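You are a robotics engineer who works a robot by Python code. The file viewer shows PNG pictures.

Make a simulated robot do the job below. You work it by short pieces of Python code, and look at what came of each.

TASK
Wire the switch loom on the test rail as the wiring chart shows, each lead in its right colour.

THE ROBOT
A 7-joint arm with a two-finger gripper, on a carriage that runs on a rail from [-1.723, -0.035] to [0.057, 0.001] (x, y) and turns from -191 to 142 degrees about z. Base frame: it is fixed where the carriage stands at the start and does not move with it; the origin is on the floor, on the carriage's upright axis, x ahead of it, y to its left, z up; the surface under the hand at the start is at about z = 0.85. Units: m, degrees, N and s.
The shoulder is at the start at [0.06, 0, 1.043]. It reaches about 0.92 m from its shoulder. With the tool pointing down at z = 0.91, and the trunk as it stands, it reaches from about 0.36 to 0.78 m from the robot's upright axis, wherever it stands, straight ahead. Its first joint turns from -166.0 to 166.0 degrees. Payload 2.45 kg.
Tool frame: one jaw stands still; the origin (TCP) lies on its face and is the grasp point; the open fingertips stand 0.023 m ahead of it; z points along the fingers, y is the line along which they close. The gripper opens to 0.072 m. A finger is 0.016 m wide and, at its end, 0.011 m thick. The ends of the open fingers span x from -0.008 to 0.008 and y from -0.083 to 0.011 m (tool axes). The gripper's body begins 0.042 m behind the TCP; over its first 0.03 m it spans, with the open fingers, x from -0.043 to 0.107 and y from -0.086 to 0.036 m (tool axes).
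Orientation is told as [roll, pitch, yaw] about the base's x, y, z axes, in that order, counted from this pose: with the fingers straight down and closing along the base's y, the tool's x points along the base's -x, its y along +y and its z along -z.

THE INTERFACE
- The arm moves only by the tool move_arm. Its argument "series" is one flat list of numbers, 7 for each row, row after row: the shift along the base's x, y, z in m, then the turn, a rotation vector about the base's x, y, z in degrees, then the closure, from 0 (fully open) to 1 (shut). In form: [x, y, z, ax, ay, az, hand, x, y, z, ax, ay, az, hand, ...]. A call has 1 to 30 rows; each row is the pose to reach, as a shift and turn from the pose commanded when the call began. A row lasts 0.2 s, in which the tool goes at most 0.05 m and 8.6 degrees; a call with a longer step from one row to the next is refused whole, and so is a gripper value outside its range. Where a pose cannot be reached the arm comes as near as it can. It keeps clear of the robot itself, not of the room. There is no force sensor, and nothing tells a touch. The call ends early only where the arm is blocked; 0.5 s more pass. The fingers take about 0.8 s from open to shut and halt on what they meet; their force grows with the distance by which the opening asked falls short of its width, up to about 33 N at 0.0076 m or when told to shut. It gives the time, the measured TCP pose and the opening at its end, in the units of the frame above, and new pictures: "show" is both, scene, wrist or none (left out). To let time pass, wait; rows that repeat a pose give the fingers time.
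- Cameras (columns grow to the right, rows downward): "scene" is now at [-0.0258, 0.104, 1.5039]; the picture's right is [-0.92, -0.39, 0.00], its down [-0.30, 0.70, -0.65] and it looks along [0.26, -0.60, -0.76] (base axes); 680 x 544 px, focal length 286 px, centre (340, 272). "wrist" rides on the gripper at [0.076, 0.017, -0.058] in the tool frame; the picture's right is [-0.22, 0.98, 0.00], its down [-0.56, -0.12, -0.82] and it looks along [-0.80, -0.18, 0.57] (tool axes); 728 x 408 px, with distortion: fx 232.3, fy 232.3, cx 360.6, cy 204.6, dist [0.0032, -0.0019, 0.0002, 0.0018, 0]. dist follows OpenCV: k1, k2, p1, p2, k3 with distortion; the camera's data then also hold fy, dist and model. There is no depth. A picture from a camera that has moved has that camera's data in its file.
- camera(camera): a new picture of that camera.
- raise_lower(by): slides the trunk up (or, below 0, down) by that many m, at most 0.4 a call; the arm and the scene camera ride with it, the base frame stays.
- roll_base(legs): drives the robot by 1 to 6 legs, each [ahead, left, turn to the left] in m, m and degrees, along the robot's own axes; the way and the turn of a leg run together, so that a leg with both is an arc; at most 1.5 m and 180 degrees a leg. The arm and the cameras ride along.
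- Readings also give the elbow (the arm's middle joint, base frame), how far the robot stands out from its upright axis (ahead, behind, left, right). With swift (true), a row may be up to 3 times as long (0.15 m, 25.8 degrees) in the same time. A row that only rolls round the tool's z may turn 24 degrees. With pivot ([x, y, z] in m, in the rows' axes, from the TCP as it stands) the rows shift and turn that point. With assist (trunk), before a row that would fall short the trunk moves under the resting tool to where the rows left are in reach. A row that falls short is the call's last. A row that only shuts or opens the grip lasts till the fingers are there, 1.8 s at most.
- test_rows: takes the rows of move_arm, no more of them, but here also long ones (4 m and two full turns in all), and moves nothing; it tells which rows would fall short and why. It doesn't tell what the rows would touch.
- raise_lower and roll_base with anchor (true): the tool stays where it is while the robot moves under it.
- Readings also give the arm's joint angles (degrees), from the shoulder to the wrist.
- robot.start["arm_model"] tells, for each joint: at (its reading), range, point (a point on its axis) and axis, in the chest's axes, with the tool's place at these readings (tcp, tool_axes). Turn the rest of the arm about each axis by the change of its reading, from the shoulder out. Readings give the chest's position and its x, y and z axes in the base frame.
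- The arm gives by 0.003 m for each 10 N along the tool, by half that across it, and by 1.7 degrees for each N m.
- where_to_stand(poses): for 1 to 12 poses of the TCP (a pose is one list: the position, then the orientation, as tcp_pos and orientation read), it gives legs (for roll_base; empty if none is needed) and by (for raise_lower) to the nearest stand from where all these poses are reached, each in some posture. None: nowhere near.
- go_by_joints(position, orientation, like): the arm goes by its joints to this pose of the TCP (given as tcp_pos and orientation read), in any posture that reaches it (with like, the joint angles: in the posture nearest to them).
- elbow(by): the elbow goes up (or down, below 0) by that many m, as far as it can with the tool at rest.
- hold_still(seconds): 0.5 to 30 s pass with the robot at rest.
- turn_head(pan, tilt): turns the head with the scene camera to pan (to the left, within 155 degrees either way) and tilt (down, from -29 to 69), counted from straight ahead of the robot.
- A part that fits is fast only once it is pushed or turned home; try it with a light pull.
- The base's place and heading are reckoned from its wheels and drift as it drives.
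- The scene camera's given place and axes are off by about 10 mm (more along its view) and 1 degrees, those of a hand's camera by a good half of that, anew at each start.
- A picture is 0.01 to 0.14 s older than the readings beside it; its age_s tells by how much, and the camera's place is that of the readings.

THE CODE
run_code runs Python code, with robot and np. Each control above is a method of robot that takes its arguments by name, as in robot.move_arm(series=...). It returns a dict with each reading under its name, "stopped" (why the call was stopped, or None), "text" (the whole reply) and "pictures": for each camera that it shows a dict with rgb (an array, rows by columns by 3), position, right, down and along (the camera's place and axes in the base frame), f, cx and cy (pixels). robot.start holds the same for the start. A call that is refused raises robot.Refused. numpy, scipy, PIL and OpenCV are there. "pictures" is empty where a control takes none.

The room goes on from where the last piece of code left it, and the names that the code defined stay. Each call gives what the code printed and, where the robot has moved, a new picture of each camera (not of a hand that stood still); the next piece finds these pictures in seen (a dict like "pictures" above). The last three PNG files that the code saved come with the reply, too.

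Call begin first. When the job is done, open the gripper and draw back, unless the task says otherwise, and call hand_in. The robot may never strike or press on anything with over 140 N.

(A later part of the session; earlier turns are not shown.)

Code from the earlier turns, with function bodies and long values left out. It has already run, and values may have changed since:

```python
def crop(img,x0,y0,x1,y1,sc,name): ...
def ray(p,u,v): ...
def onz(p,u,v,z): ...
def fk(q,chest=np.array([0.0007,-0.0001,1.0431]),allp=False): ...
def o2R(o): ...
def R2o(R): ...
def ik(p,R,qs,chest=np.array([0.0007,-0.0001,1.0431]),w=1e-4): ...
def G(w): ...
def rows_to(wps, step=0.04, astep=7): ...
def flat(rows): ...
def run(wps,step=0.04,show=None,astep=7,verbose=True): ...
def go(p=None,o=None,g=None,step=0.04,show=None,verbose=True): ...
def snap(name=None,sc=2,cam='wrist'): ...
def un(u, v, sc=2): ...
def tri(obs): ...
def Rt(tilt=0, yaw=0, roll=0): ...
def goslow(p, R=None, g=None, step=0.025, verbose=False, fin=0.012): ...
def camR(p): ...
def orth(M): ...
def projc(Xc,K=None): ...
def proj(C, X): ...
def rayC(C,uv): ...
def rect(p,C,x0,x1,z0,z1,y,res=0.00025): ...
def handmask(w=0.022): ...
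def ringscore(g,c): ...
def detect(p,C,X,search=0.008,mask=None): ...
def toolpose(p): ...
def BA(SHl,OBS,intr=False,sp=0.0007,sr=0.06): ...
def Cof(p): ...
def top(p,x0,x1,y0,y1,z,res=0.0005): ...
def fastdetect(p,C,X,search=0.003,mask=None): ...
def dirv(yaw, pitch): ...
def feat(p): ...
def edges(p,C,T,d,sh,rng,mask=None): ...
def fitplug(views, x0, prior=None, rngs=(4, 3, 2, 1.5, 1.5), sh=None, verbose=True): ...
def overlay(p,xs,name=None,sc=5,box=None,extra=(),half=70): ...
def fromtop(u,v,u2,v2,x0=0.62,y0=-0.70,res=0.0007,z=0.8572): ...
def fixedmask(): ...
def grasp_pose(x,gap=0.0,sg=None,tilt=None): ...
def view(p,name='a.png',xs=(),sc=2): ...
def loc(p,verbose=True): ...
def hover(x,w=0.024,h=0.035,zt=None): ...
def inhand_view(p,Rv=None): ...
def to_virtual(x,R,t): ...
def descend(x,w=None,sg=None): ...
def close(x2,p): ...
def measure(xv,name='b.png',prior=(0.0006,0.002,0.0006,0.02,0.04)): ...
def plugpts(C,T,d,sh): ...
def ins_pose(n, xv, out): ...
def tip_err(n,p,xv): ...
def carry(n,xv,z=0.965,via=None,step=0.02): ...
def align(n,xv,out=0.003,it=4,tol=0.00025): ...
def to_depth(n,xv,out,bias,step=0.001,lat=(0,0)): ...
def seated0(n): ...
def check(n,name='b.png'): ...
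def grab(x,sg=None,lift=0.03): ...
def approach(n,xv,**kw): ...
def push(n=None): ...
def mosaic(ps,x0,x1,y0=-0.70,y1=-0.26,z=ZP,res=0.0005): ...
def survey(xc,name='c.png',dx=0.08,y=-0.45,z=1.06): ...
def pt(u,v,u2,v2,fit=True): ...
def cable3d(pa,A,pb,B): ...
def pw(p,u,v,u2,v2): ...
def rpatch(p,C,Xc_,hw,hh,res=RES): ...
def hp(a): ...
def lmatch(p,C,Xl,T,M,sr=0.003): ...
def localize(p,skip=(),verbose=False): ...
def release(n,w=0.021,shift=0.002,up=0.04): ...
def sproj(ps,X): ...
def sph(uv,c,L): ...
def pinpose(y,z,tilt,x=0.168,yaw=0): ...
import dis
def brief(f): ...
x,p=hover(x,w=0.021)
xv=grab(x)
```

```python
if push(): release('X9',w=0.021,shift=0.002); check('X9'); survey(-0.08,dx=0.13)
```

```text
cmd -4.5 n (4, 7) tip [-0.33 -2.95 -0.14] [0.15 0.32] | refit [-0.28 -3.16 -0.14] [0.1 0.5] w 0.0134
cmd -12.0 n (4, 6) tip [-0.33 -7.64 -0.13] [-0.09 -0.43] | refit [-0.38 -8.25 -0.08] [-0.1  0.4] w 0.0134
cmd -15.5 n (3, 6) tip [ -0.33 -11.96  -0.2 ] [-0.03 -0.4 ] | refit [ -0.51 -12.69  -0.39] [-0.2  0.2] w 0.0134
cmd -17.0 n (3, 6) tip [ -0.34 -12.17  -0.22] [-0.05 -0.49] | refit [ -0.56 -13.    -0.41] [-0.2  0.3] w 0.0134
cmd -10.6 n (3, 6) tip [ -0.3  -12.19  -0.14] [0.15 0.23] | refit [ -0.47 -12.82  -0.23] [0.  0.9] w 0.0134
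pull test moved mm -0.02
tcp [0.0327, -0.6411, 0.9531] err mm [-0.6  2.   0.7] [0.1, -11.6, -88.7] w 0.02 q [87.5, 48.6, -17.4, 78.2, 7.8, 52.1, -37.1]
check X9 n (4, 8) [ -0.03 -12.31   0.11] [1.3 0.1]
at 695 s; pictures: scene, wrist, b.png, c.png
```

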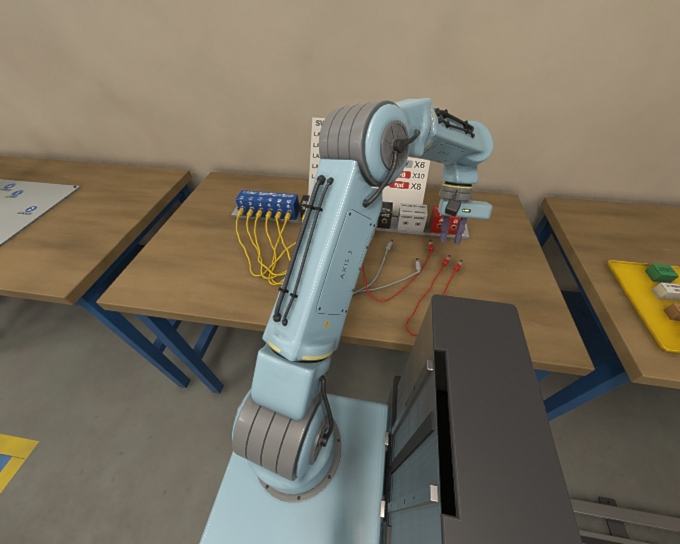

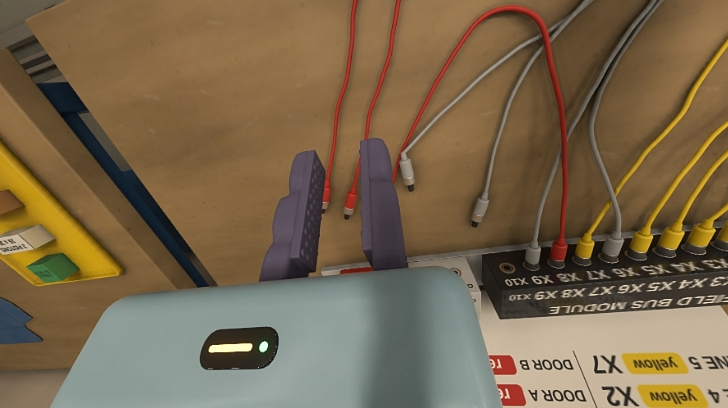

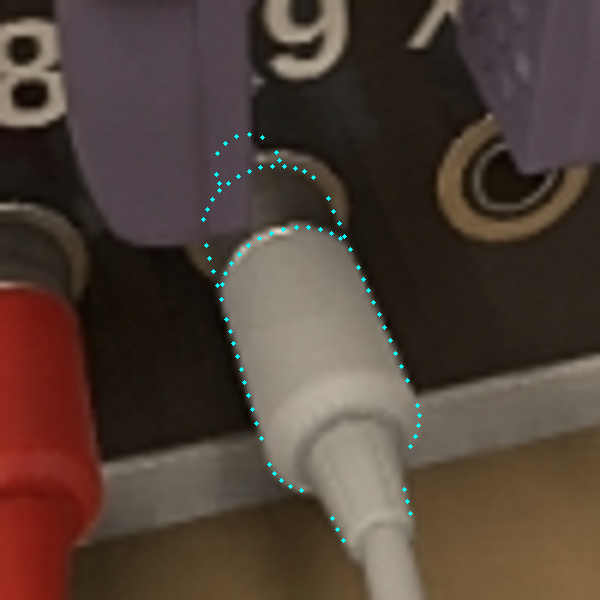

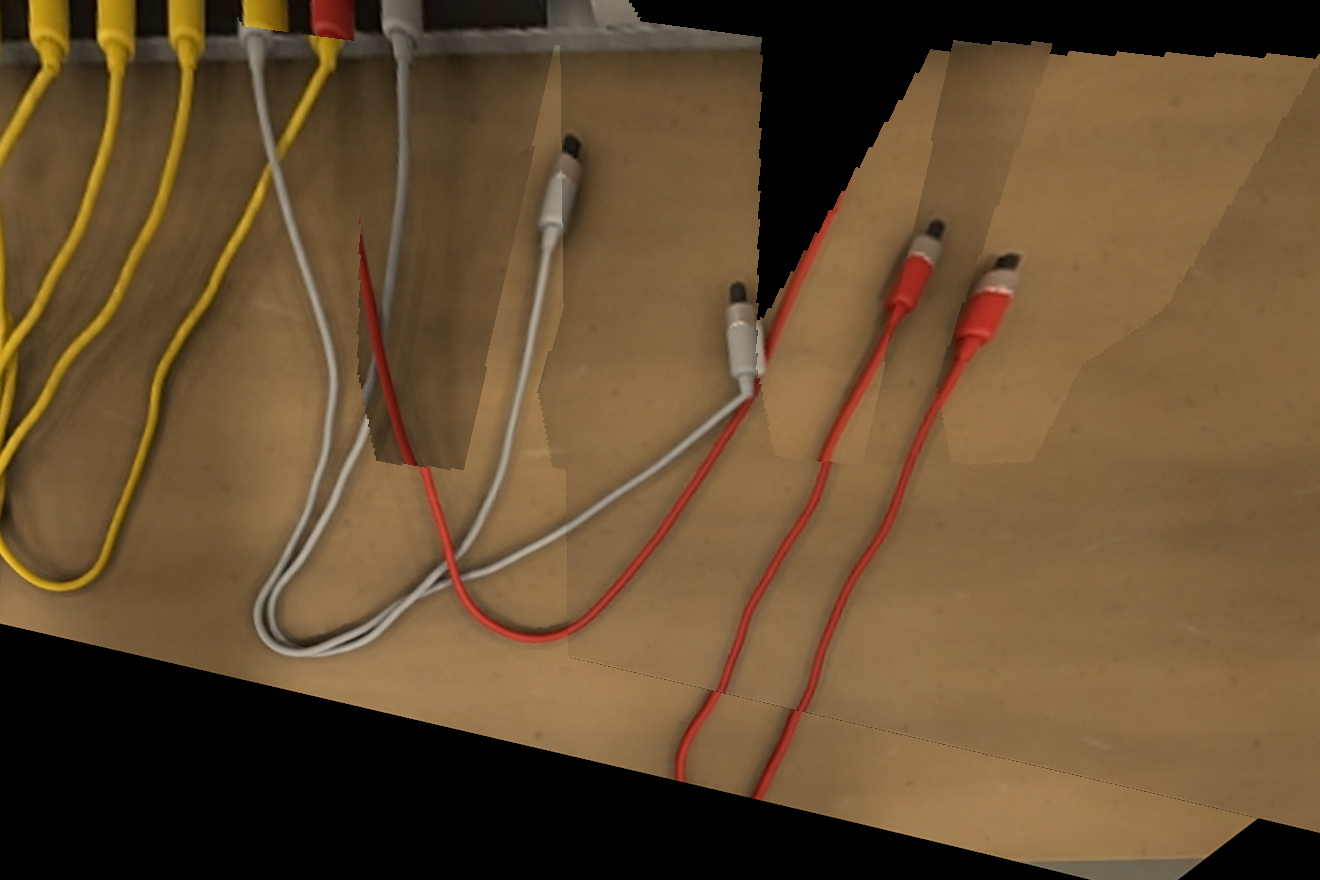

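```python
x=pt(573,136,550,243)
x,p=hover(x,w=0.021)
```

```text
plug tip [-0.0366 -0.6294  0.8567] yaw,pitch [-14.2  -2.5] n 151 med px 0.21
loc (2, 4) res 0.09 tool-cmd mm [-1.53 -0.32  1.67]
plug tip [-0.037  -0.631   0.8565] yaw,pitch [-14.5  -0.2] n 68 med px 0.1
at 699 s; pictures: scene, wrist, a.png, b.png
```

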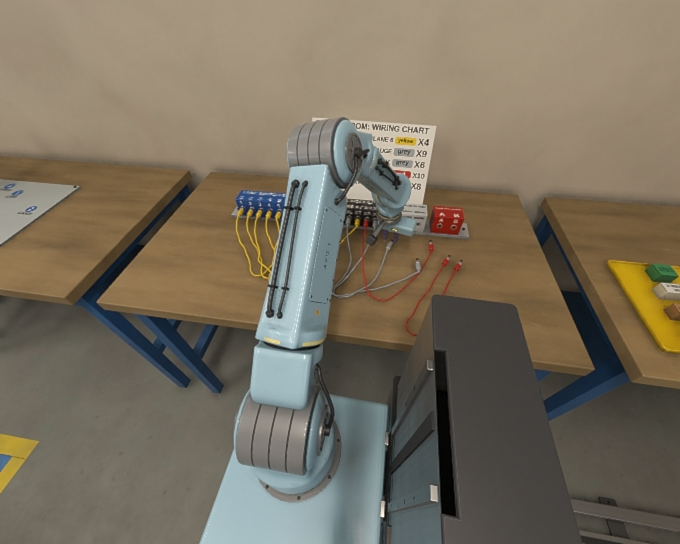

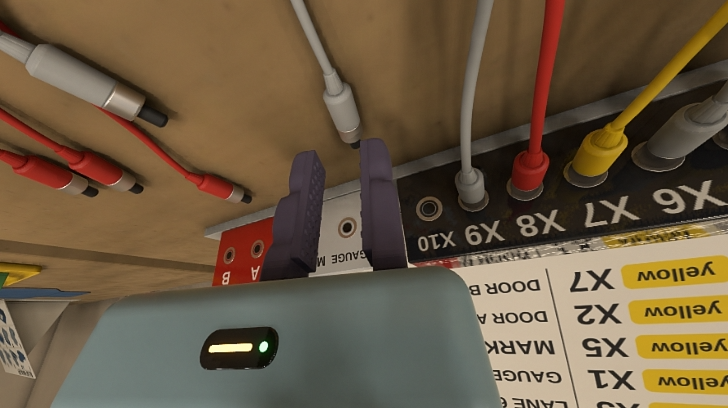

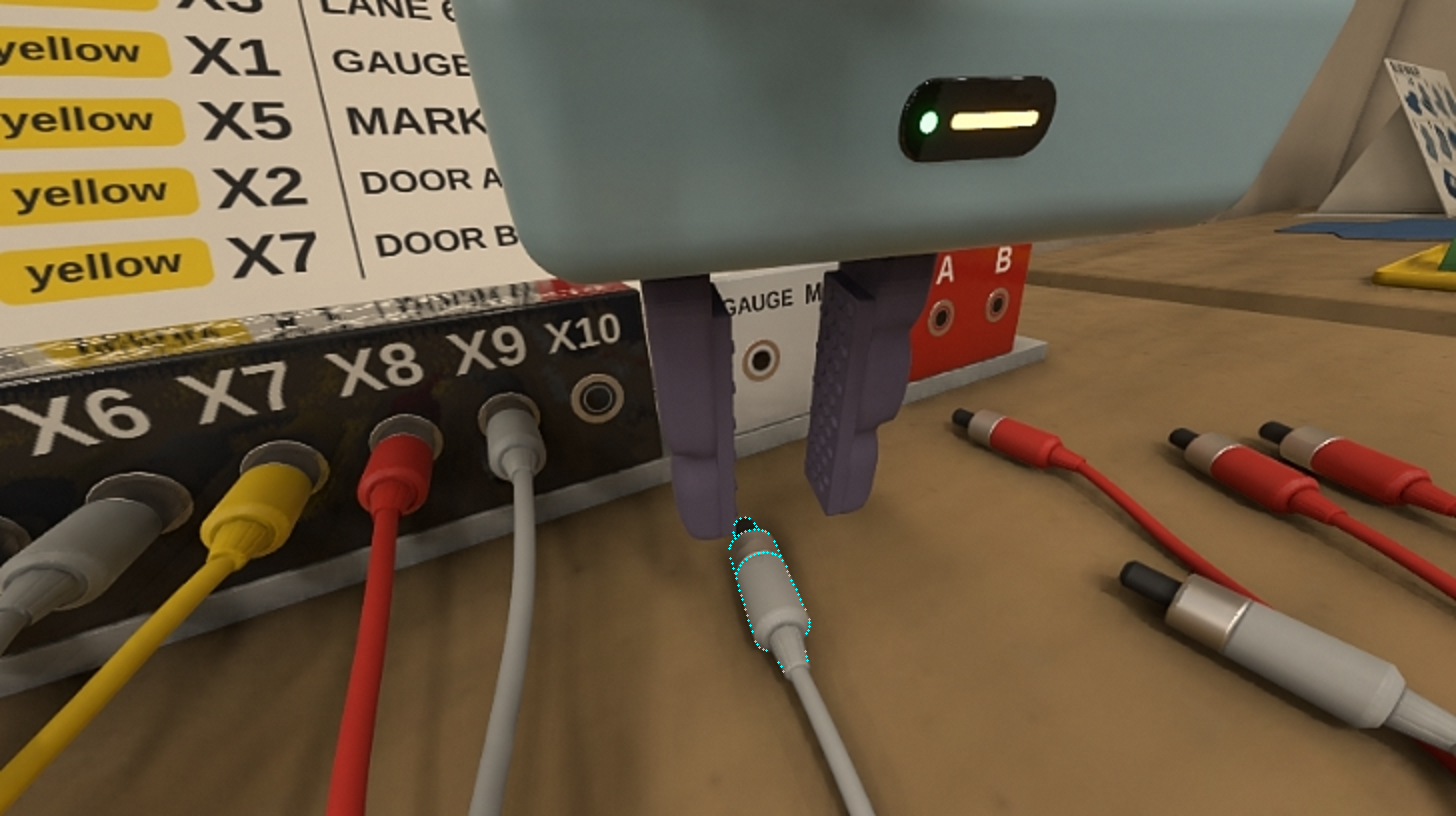

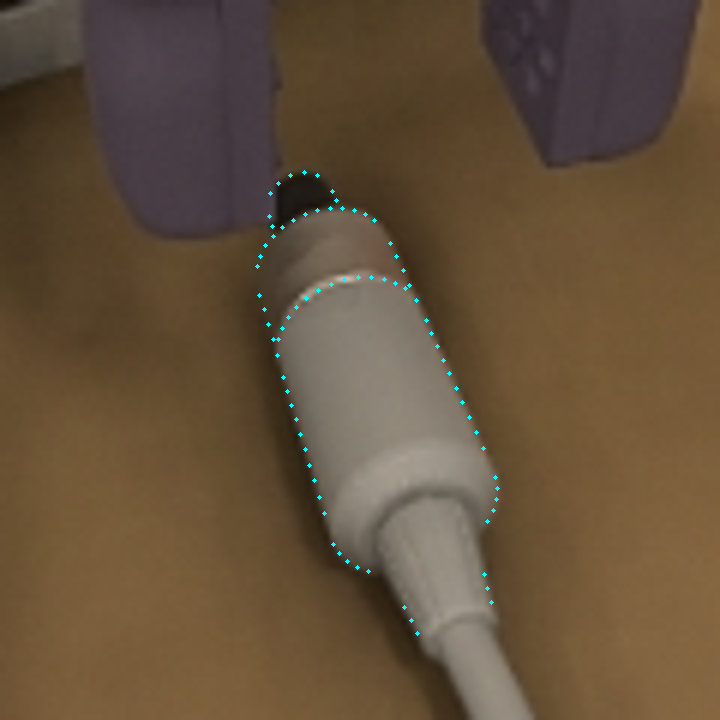

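```python
xv=grab(x)
if xv is not None: approach('GA',xv,z=0.92,step=0.015)
```

```text
tcp [-0.0178, -0.5972, 0.8751] err mm [ 0.1 -0.3  0.5] [0.0, -12.2, -104.3] w 0.02 q [90.0, 51.3, -19.2, 90.0, 19.3, 35.8, -29.0]
loc (0, 2) res 0.03 tool-cmd mm [-0.93 -0.28  1.03]
plug tip [-0.0371 -0.6304  0.8569] yaw,pitch [-14.8  -0.4] n 44 med px 0.09
in tool [ -9.52 -36.67 -18.8 ]
tcp [-0.0196, -0.5968, 0.8756] err mm [-0.  -0.4  1. ] [0.1, -12.1, -104.8] w 0.014 q [89.9, 51.4, -19.4, 89.9, 19.4, 35.9, -28.6]
plug tip [-0.0063 -0.0376 -0.0183] yaw,pitch [0.2 0.7] n 33 med px 0.11
tcp [-0.0686, -0.6388, 0.9126] err mm [ 0.3 -0.9 -0.5] [0.0, -11.5, -89.1] w 0.014 q [98.4, 53.9, -15.1, 74.1, 9.1, 51.1, -45.7]
plug tip [-0.0063 -0.0378 -0.0185] yaw,pitch [0.4 0.8] n 30 med px 0.11
cmd 4.0 n (3, 5) tip [0.21 4.55 1.71] [-0.08  0.38] | refit [0.23 4.54 1.7 ] [0.1 0.4] w 0.014
cmd 2.5 n (3, 5) tip [0.5  3.03 0.4 ] [-0.09  0.35] | refit [0.45 2.87 0.29] [0.1 0.4] w 0.014
bias [-0.03 -0.23  0.76]
at 709 s; pictures: scene, wrist, b.png, a.png
```

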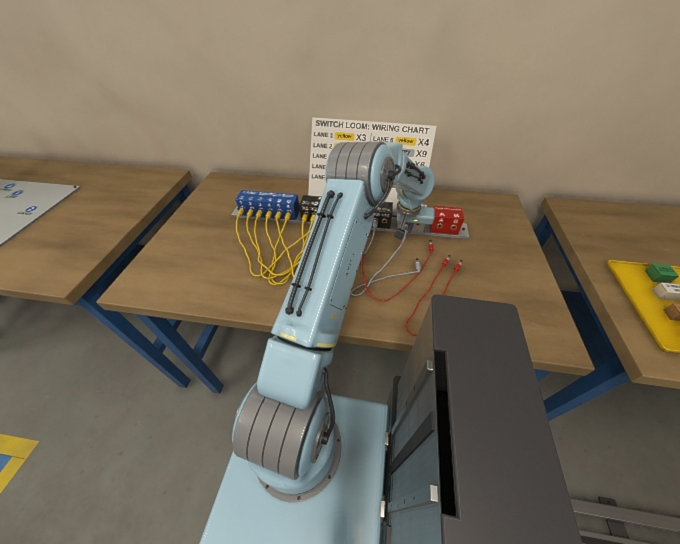

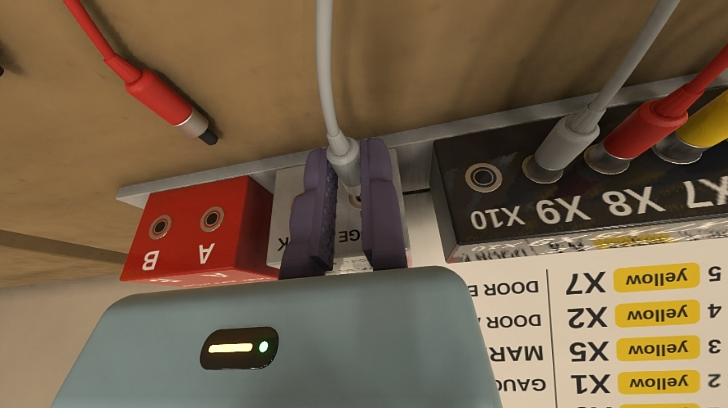

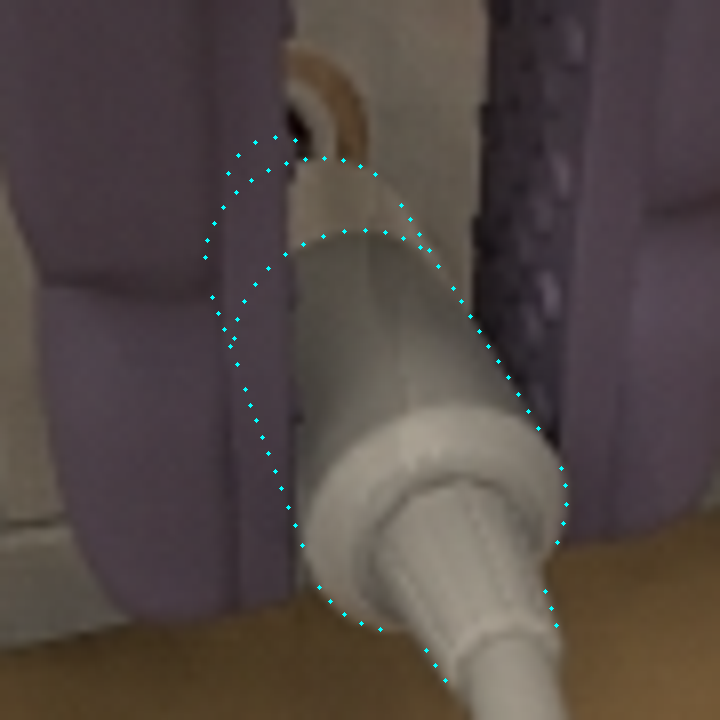

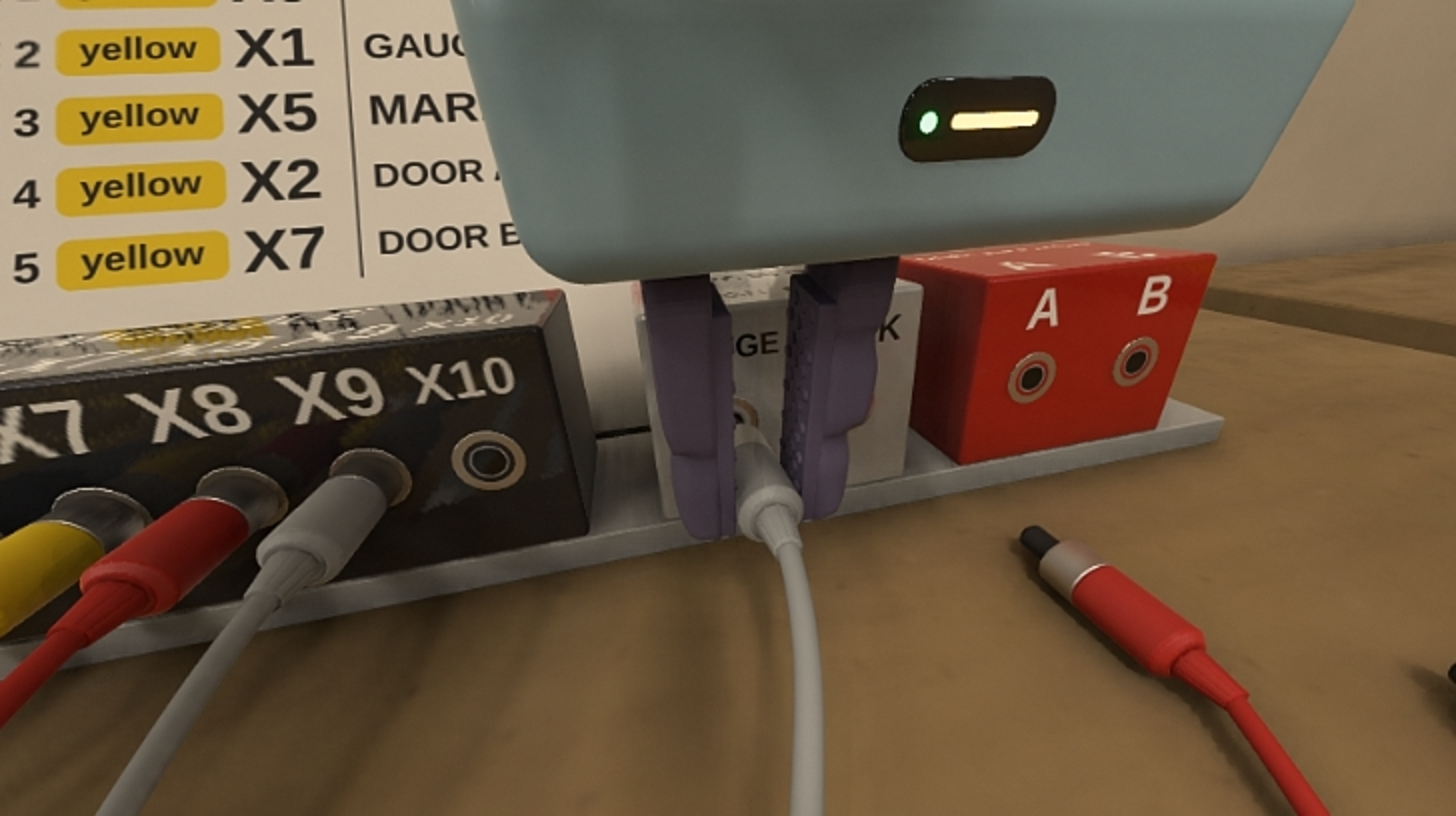

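```python
if push(): release('GA',w=0.021,shift=0.002); check('GA'); survey(-0.13,dx=0.13)
```

```text
cmd -4.5 n (3, 5) tip [-0.05 -3.34 -0.03] [-0.05  0.25] | refit [-0.35 -3.82 -0.23] [-0.   0.6] w 0.014
cmd -12.0 n (3, 5) tip [-0.02 -7.47 -0.04] [-0.16 -0.11] | refit [-0.46 -8.12 -0.34] [-0.3  0.3] w 0.014
cmd -15.5 n (3, 4) tip [ -0.05 -11.91  -0.09] [-0.2   0.02] | refit [ -0.39 -12.46  -0.05] [-0.3  0.8] w 0.014
cmd -17.0 n (3, 4) tip [ -0.06 -12.64  -0.11] [-0.18 -0.06] | refit [ -0.29 -14.18   0.27] [0.4 2.2] w 0.014
cmd -18.5 n (3, 5) tip [ -0.09 -12.65  -0.15] [-0.12 -0.2 ] | refit [ -0.4  -13.76  -0.28] [0.1 0.9] w 0.014
cmd -11.1 n (3, 5) tip [ -0.05 -12.62  -0.06] [0.1  0.56] | refit [ -0.49 -14.07  -0.23] [0.4 1.9] w 0.014
pull test moved mm 0.03
tcp [-0.067, -0.6465, 0.951] err mm [-0.3 -0.1 -1.6] [-0.1, -11.3, -88.9] w 0.0204 q [97.8, 52.3, -16.2, 70.2, 5.9, 58.0, -45.9]
check GA n (3, 6) [  0.07 -12.67   2.05] [2.1 4.2]
at 726 s; pictures: scene, wrist, b.png, c.png
```

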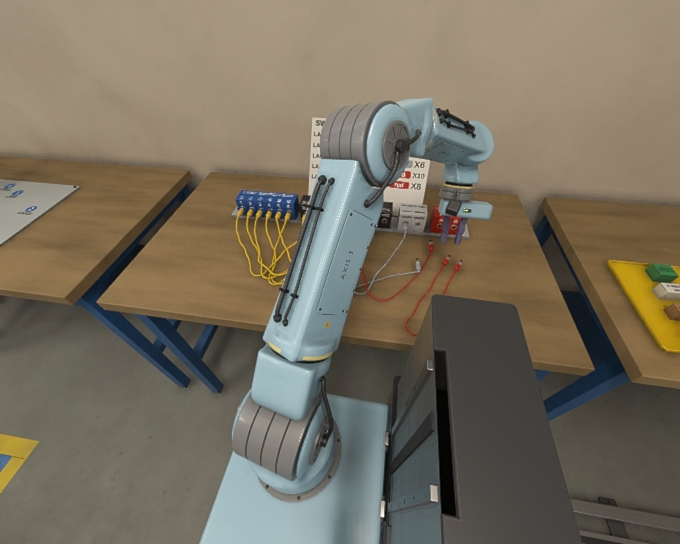

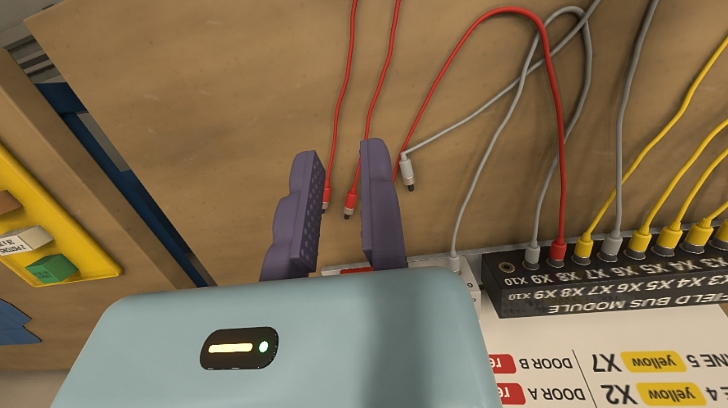

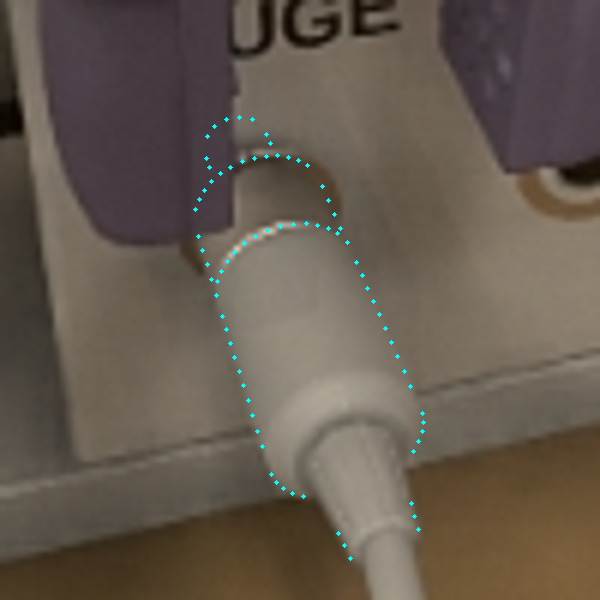

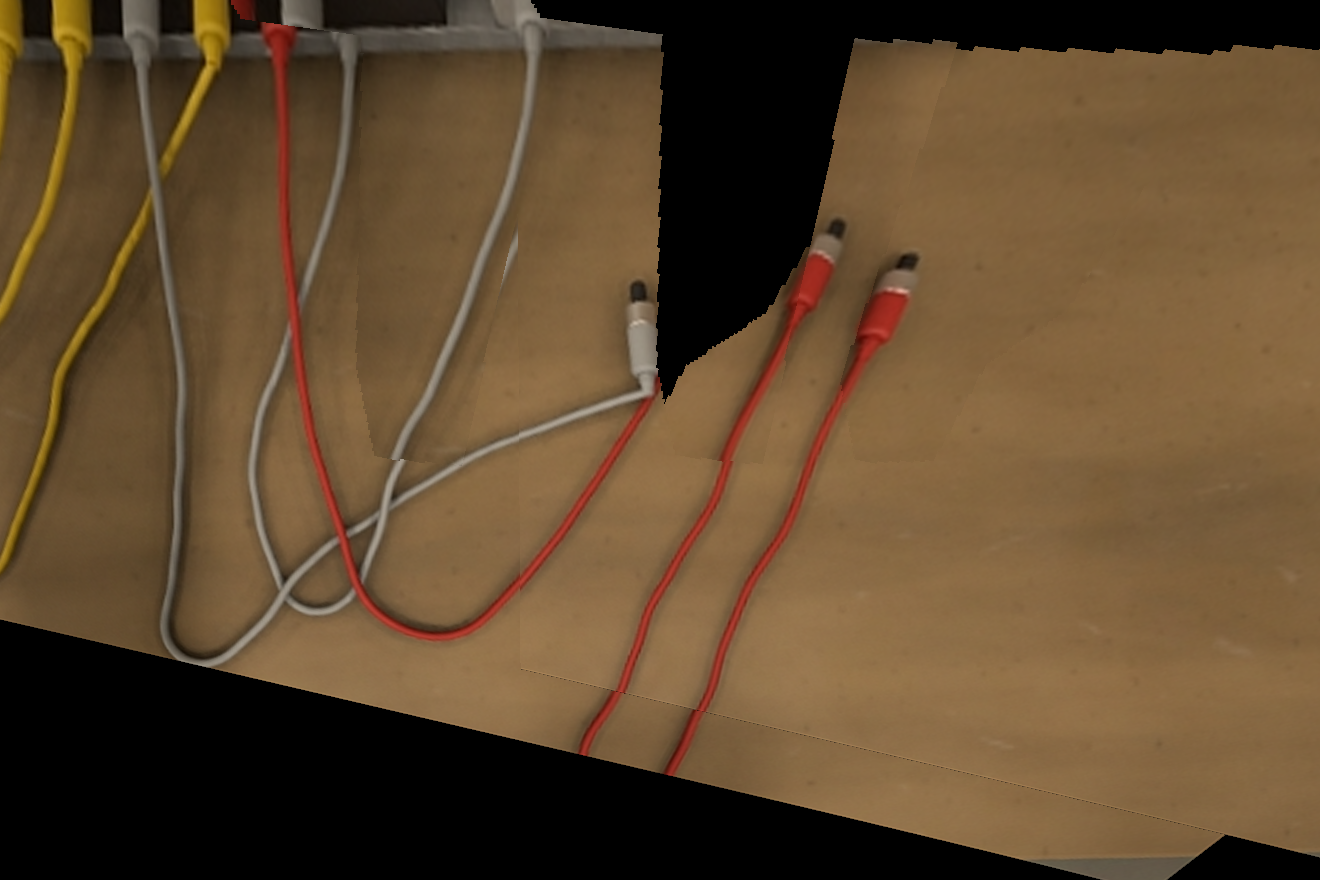

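```python
x=pt(839,220,795,315)
x,p=hover(x,w=0.021)
```

```text
plug tip [-0.2188 -0.5867  0.8575] yaw,pitch [-25.5  -2.1] n 155 med px 0.22
loc (2, 2) res 0.06 tool-cmd mm [-0.14 -0.11 -0.29]
plug tip [-0.2199 -0.5894  0.8561] yaw,pitch [-24.8   0.7] n 67 med px 0.1
at 729 s; pictures: scene, wrist, a.png, b.png
```

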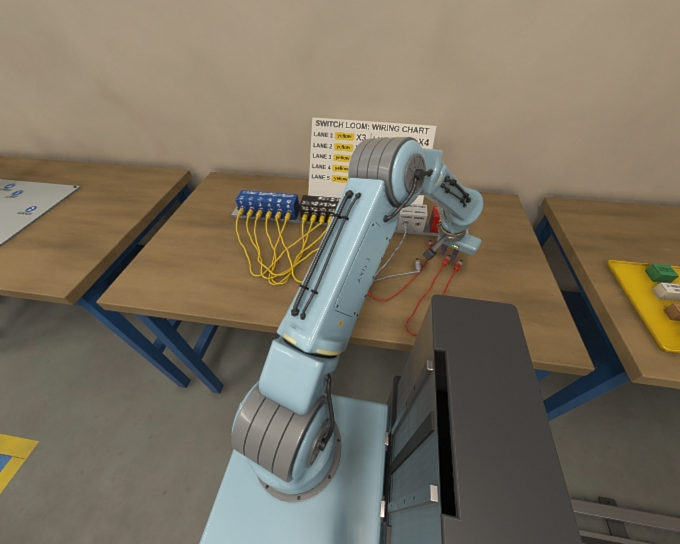

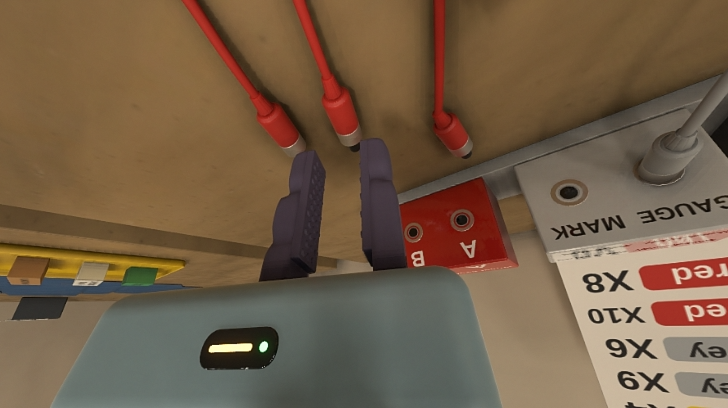

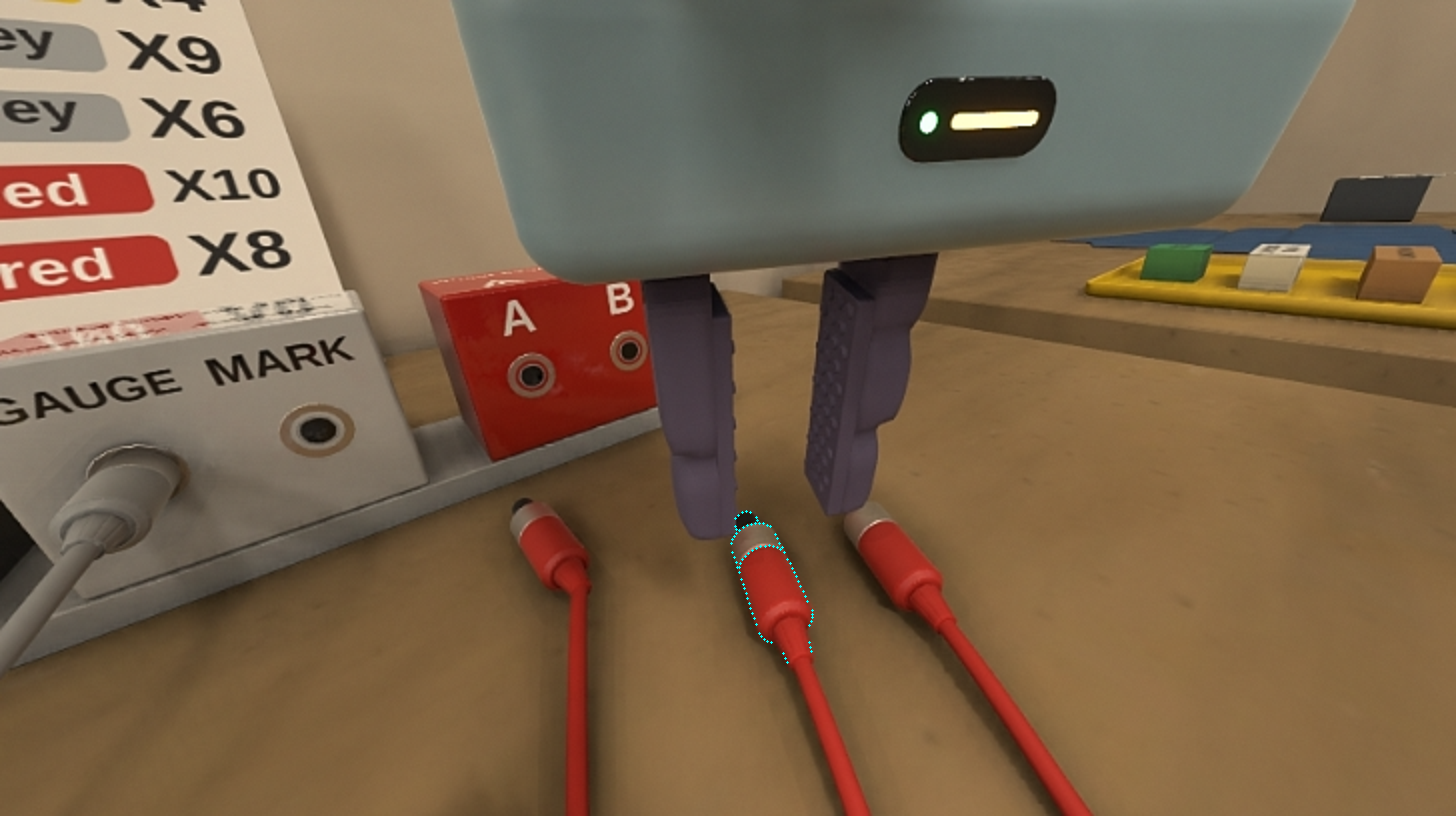

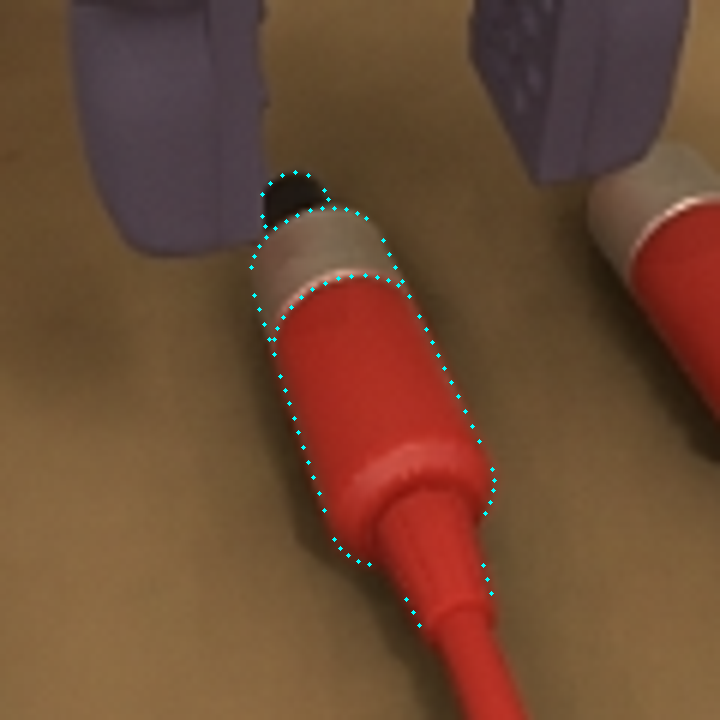

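```python
xv=grab(x)
ins=[(i.opname,i.argrepr) for i in dis.get_instructions(carry)]
k=[j for j,i in enumerate(ins) if i[0]=='FOR_ITER']
print(' '.join(a for o,a in ins if a))
```

```text
tcp [-0.196, -0.5575, 0.8757] err mm [-1.1  1.8  2. ] [-0.2, -12.1, -115.0] w 0.0204 q [106.8, 54.4, -20.5, 83.3, 19.7, 41.0, -36.6]
loc (2, 1) res 0.04 tool-cmd mm [-0.96  0.88  1.44]
plug tip [-0.2195 -0.589   0.8568] yaw,pitch [-24.9   0.5] n 46 med px 0.15
in tool [ -8.37 -37.67 -18.45]
tcp [-0.1955, -0.5582, 0.8752] err mm [-0.1  0.8  1.5] [-0.1, -12.0, -115.0] w 0.0136 q [107.0, 54.5, -20.4, 83.1, 19.6, 41.2, -36.8]
plug tip [-0.0063 -0.0379 -0.0184] yaw,pitch [0.6 0.6] n 38 med px 0.1
ins_pose + NULL n, xv 0.006 t, R CMD 'p' c np r_ c None 2 z CMD 'R' 1.0 0.015 w via to L3 w, via v to L2 v np array + NULL|self v R 1.0 step to L1 v += w w np r_ t NY 0.04 * + None 2 z R 1.0 step t NY 0.02 * + (0, 0, 0.012) + R 1.0 0.012 t NY 0.006 * + R 1.0 0.006 t, R 1.0 0.003 += w run + NULL w 5 ('astep',) v
at 735 s; pictures: scene, wrist, b.png, a.png
```

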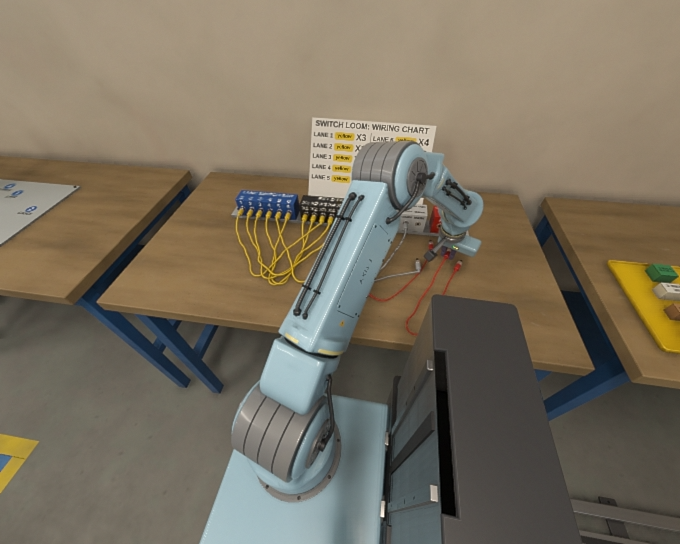

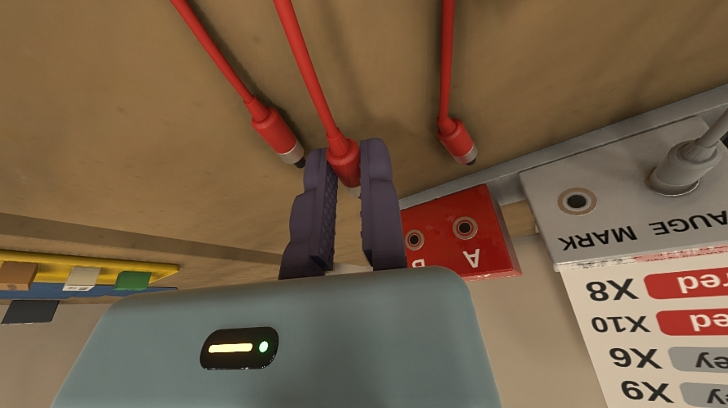

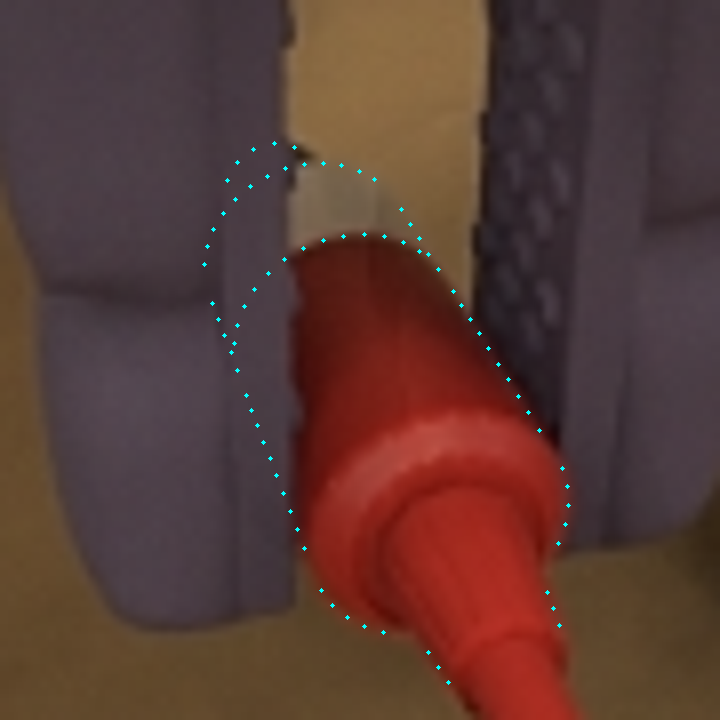

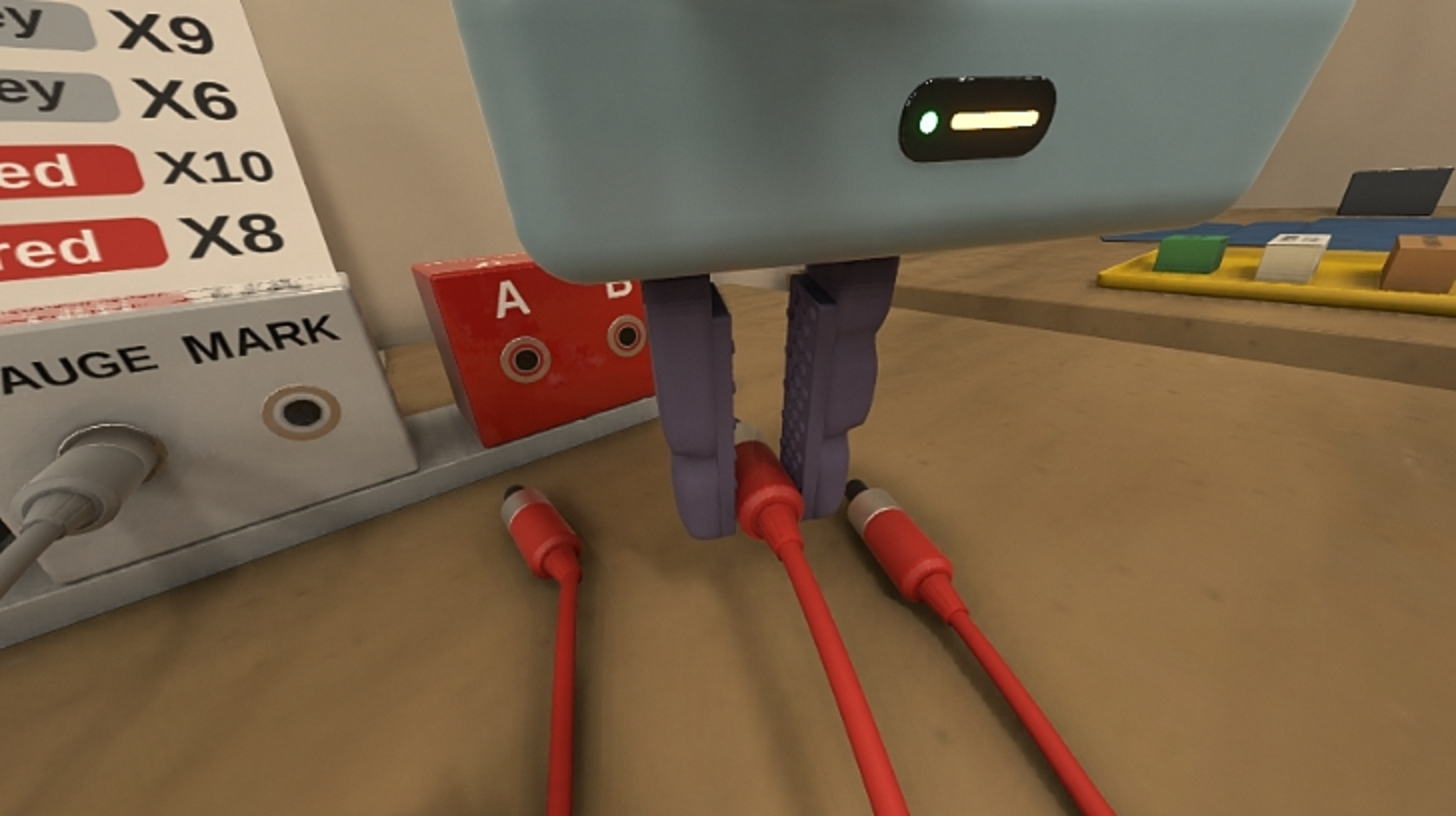

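```python
approach('X10',xv,z=0.95,via=[(-0.11,-0.572,0.95)],step=0.015)
```

```text
tcp [0.001, -0.6367, 0.9136] err mm [-0.3 -0.5  0.5] [0.0, -11.8, -89.5] w 0.0136 q [91.0, 51.5, -16.3, 79.7, 10.8, 47.0, -39.2]
plug tip [-0.0065 -0.0381 -0.0181] yaw,pitch [0.2 1.2] n 40 med px 0.11
cmd 4.0 n (2, 7) tip [ 0.43  4.93 -0.01] [-0.09  0.06] | refit [0.46 4.92 0.01] [0.1 0.1] w 0.0136
cmd 2.5 n (3, 7) tip [-1.01  2.45 -0.38] [-0.06  0.09] | refit [-1.02  2.45 -0.37] [0.  0.1] w 0.0136
bias [-0.72  0.38 -0.1 ]
at 742 s; pictures: scene, wrist, b.png, a.png
```

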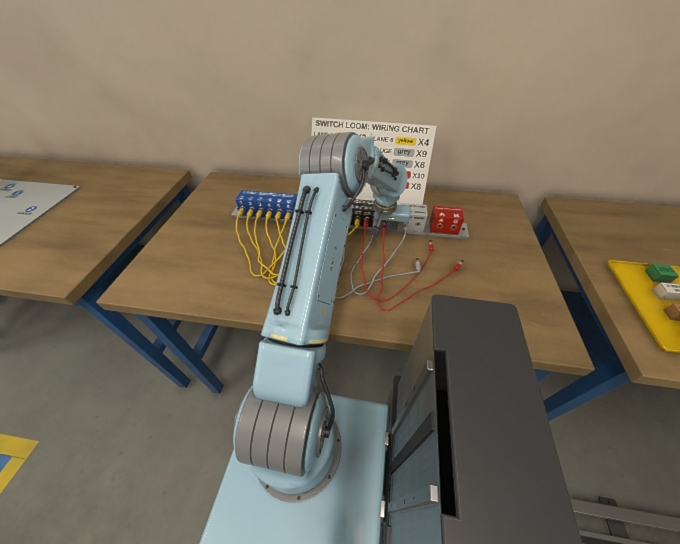

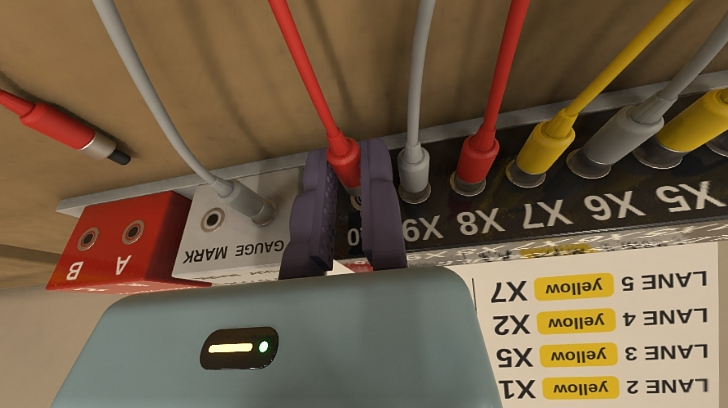

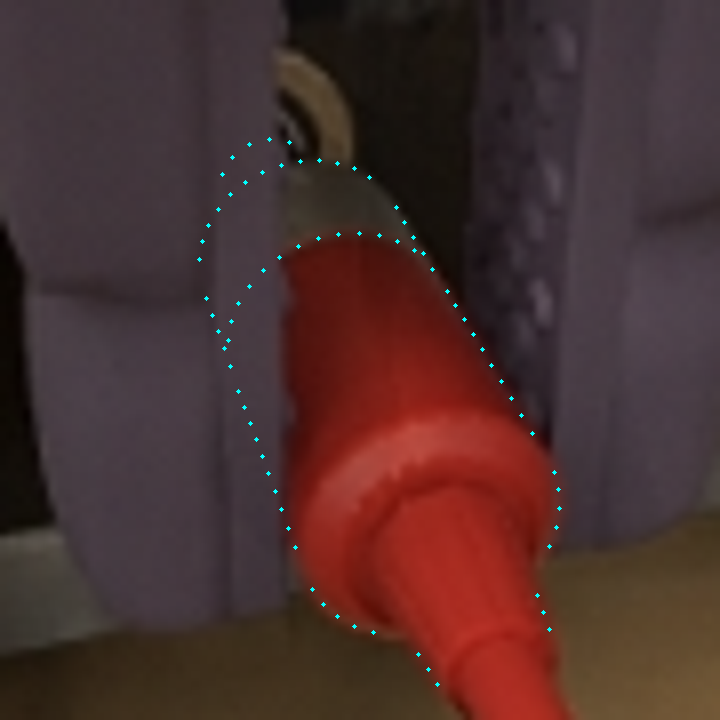

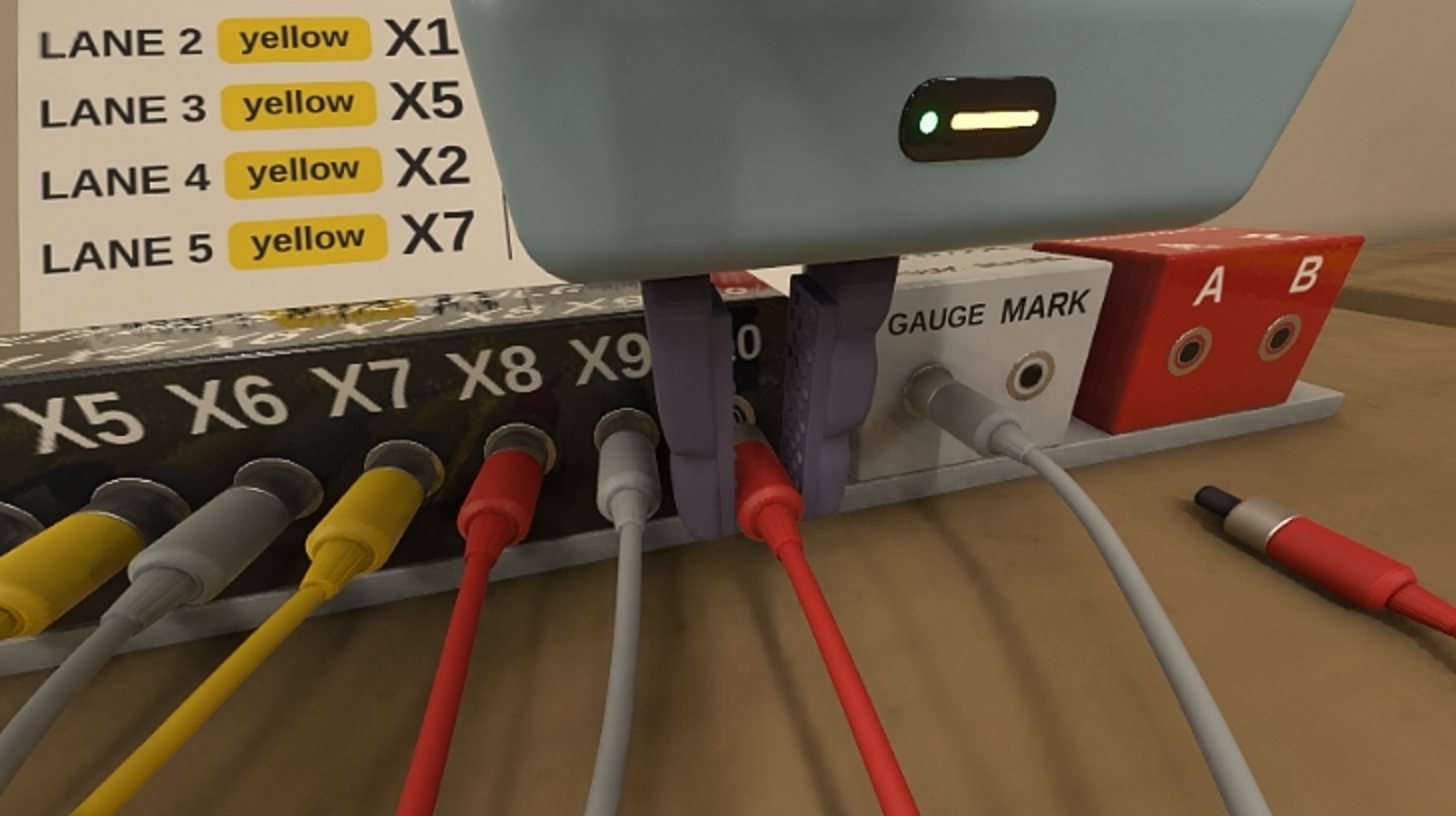

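```python
if push(): release('X10',w=0.021,shift=0.002); pc=check('X10'); survey(-0.15,dx=0.10)
```

```text
cmd -4.5 n (3, 7) tip [-0.24 -4.03 -0.34] [-0.24  0.05] | refit [-0.17 -4.18 -0.23] [0.  0.4] w 0.0136
cmd -12.0 n (3, 7) tip [-0.31 -8.41 -0.37] [-0.28 -0.41] | refit [-0.12 -8.51 -0.06] [0.1 0.1] w 0.0136
cmd -15.5 n (2, 7) tip [ -0.33 -13.    -0.49] [-0.23 -0.38] | refit [ -0.22 -13.05  -0.41] [-0.  -0.4] w 0.0136
cmd -17.0 n (3, 7) tip [ -0.34 -13.06  -0.46] [-0.22 -0.38] | refit [ -0.26 -13.19  -0.34] [ 0.  -0.1] w 0.0136
cmd -11.5 n (3, 7) tip [ -0.3 -13.1  -0.4] [-0.01  0.33] | refit [ -0.11 -13.02  -0.28] [0.3 0.3] w 0.0136
pull test moved mm -0.04
tcp [0.0034, -0.6462, 0.9537] err mm [-0.7 -0.2  0.3] [0.1, -10.9, -89.2] w 0.0203 q [90.3, 49.9, -17.7, 75.0, 6.9, 55.3, -39.6]
check X10 n (3, 8) [ -0.12 -12.54  -0.48] [ 1.2 -0.5]
at 758 s; pictures: scene, wrist, b.png, c.png
```

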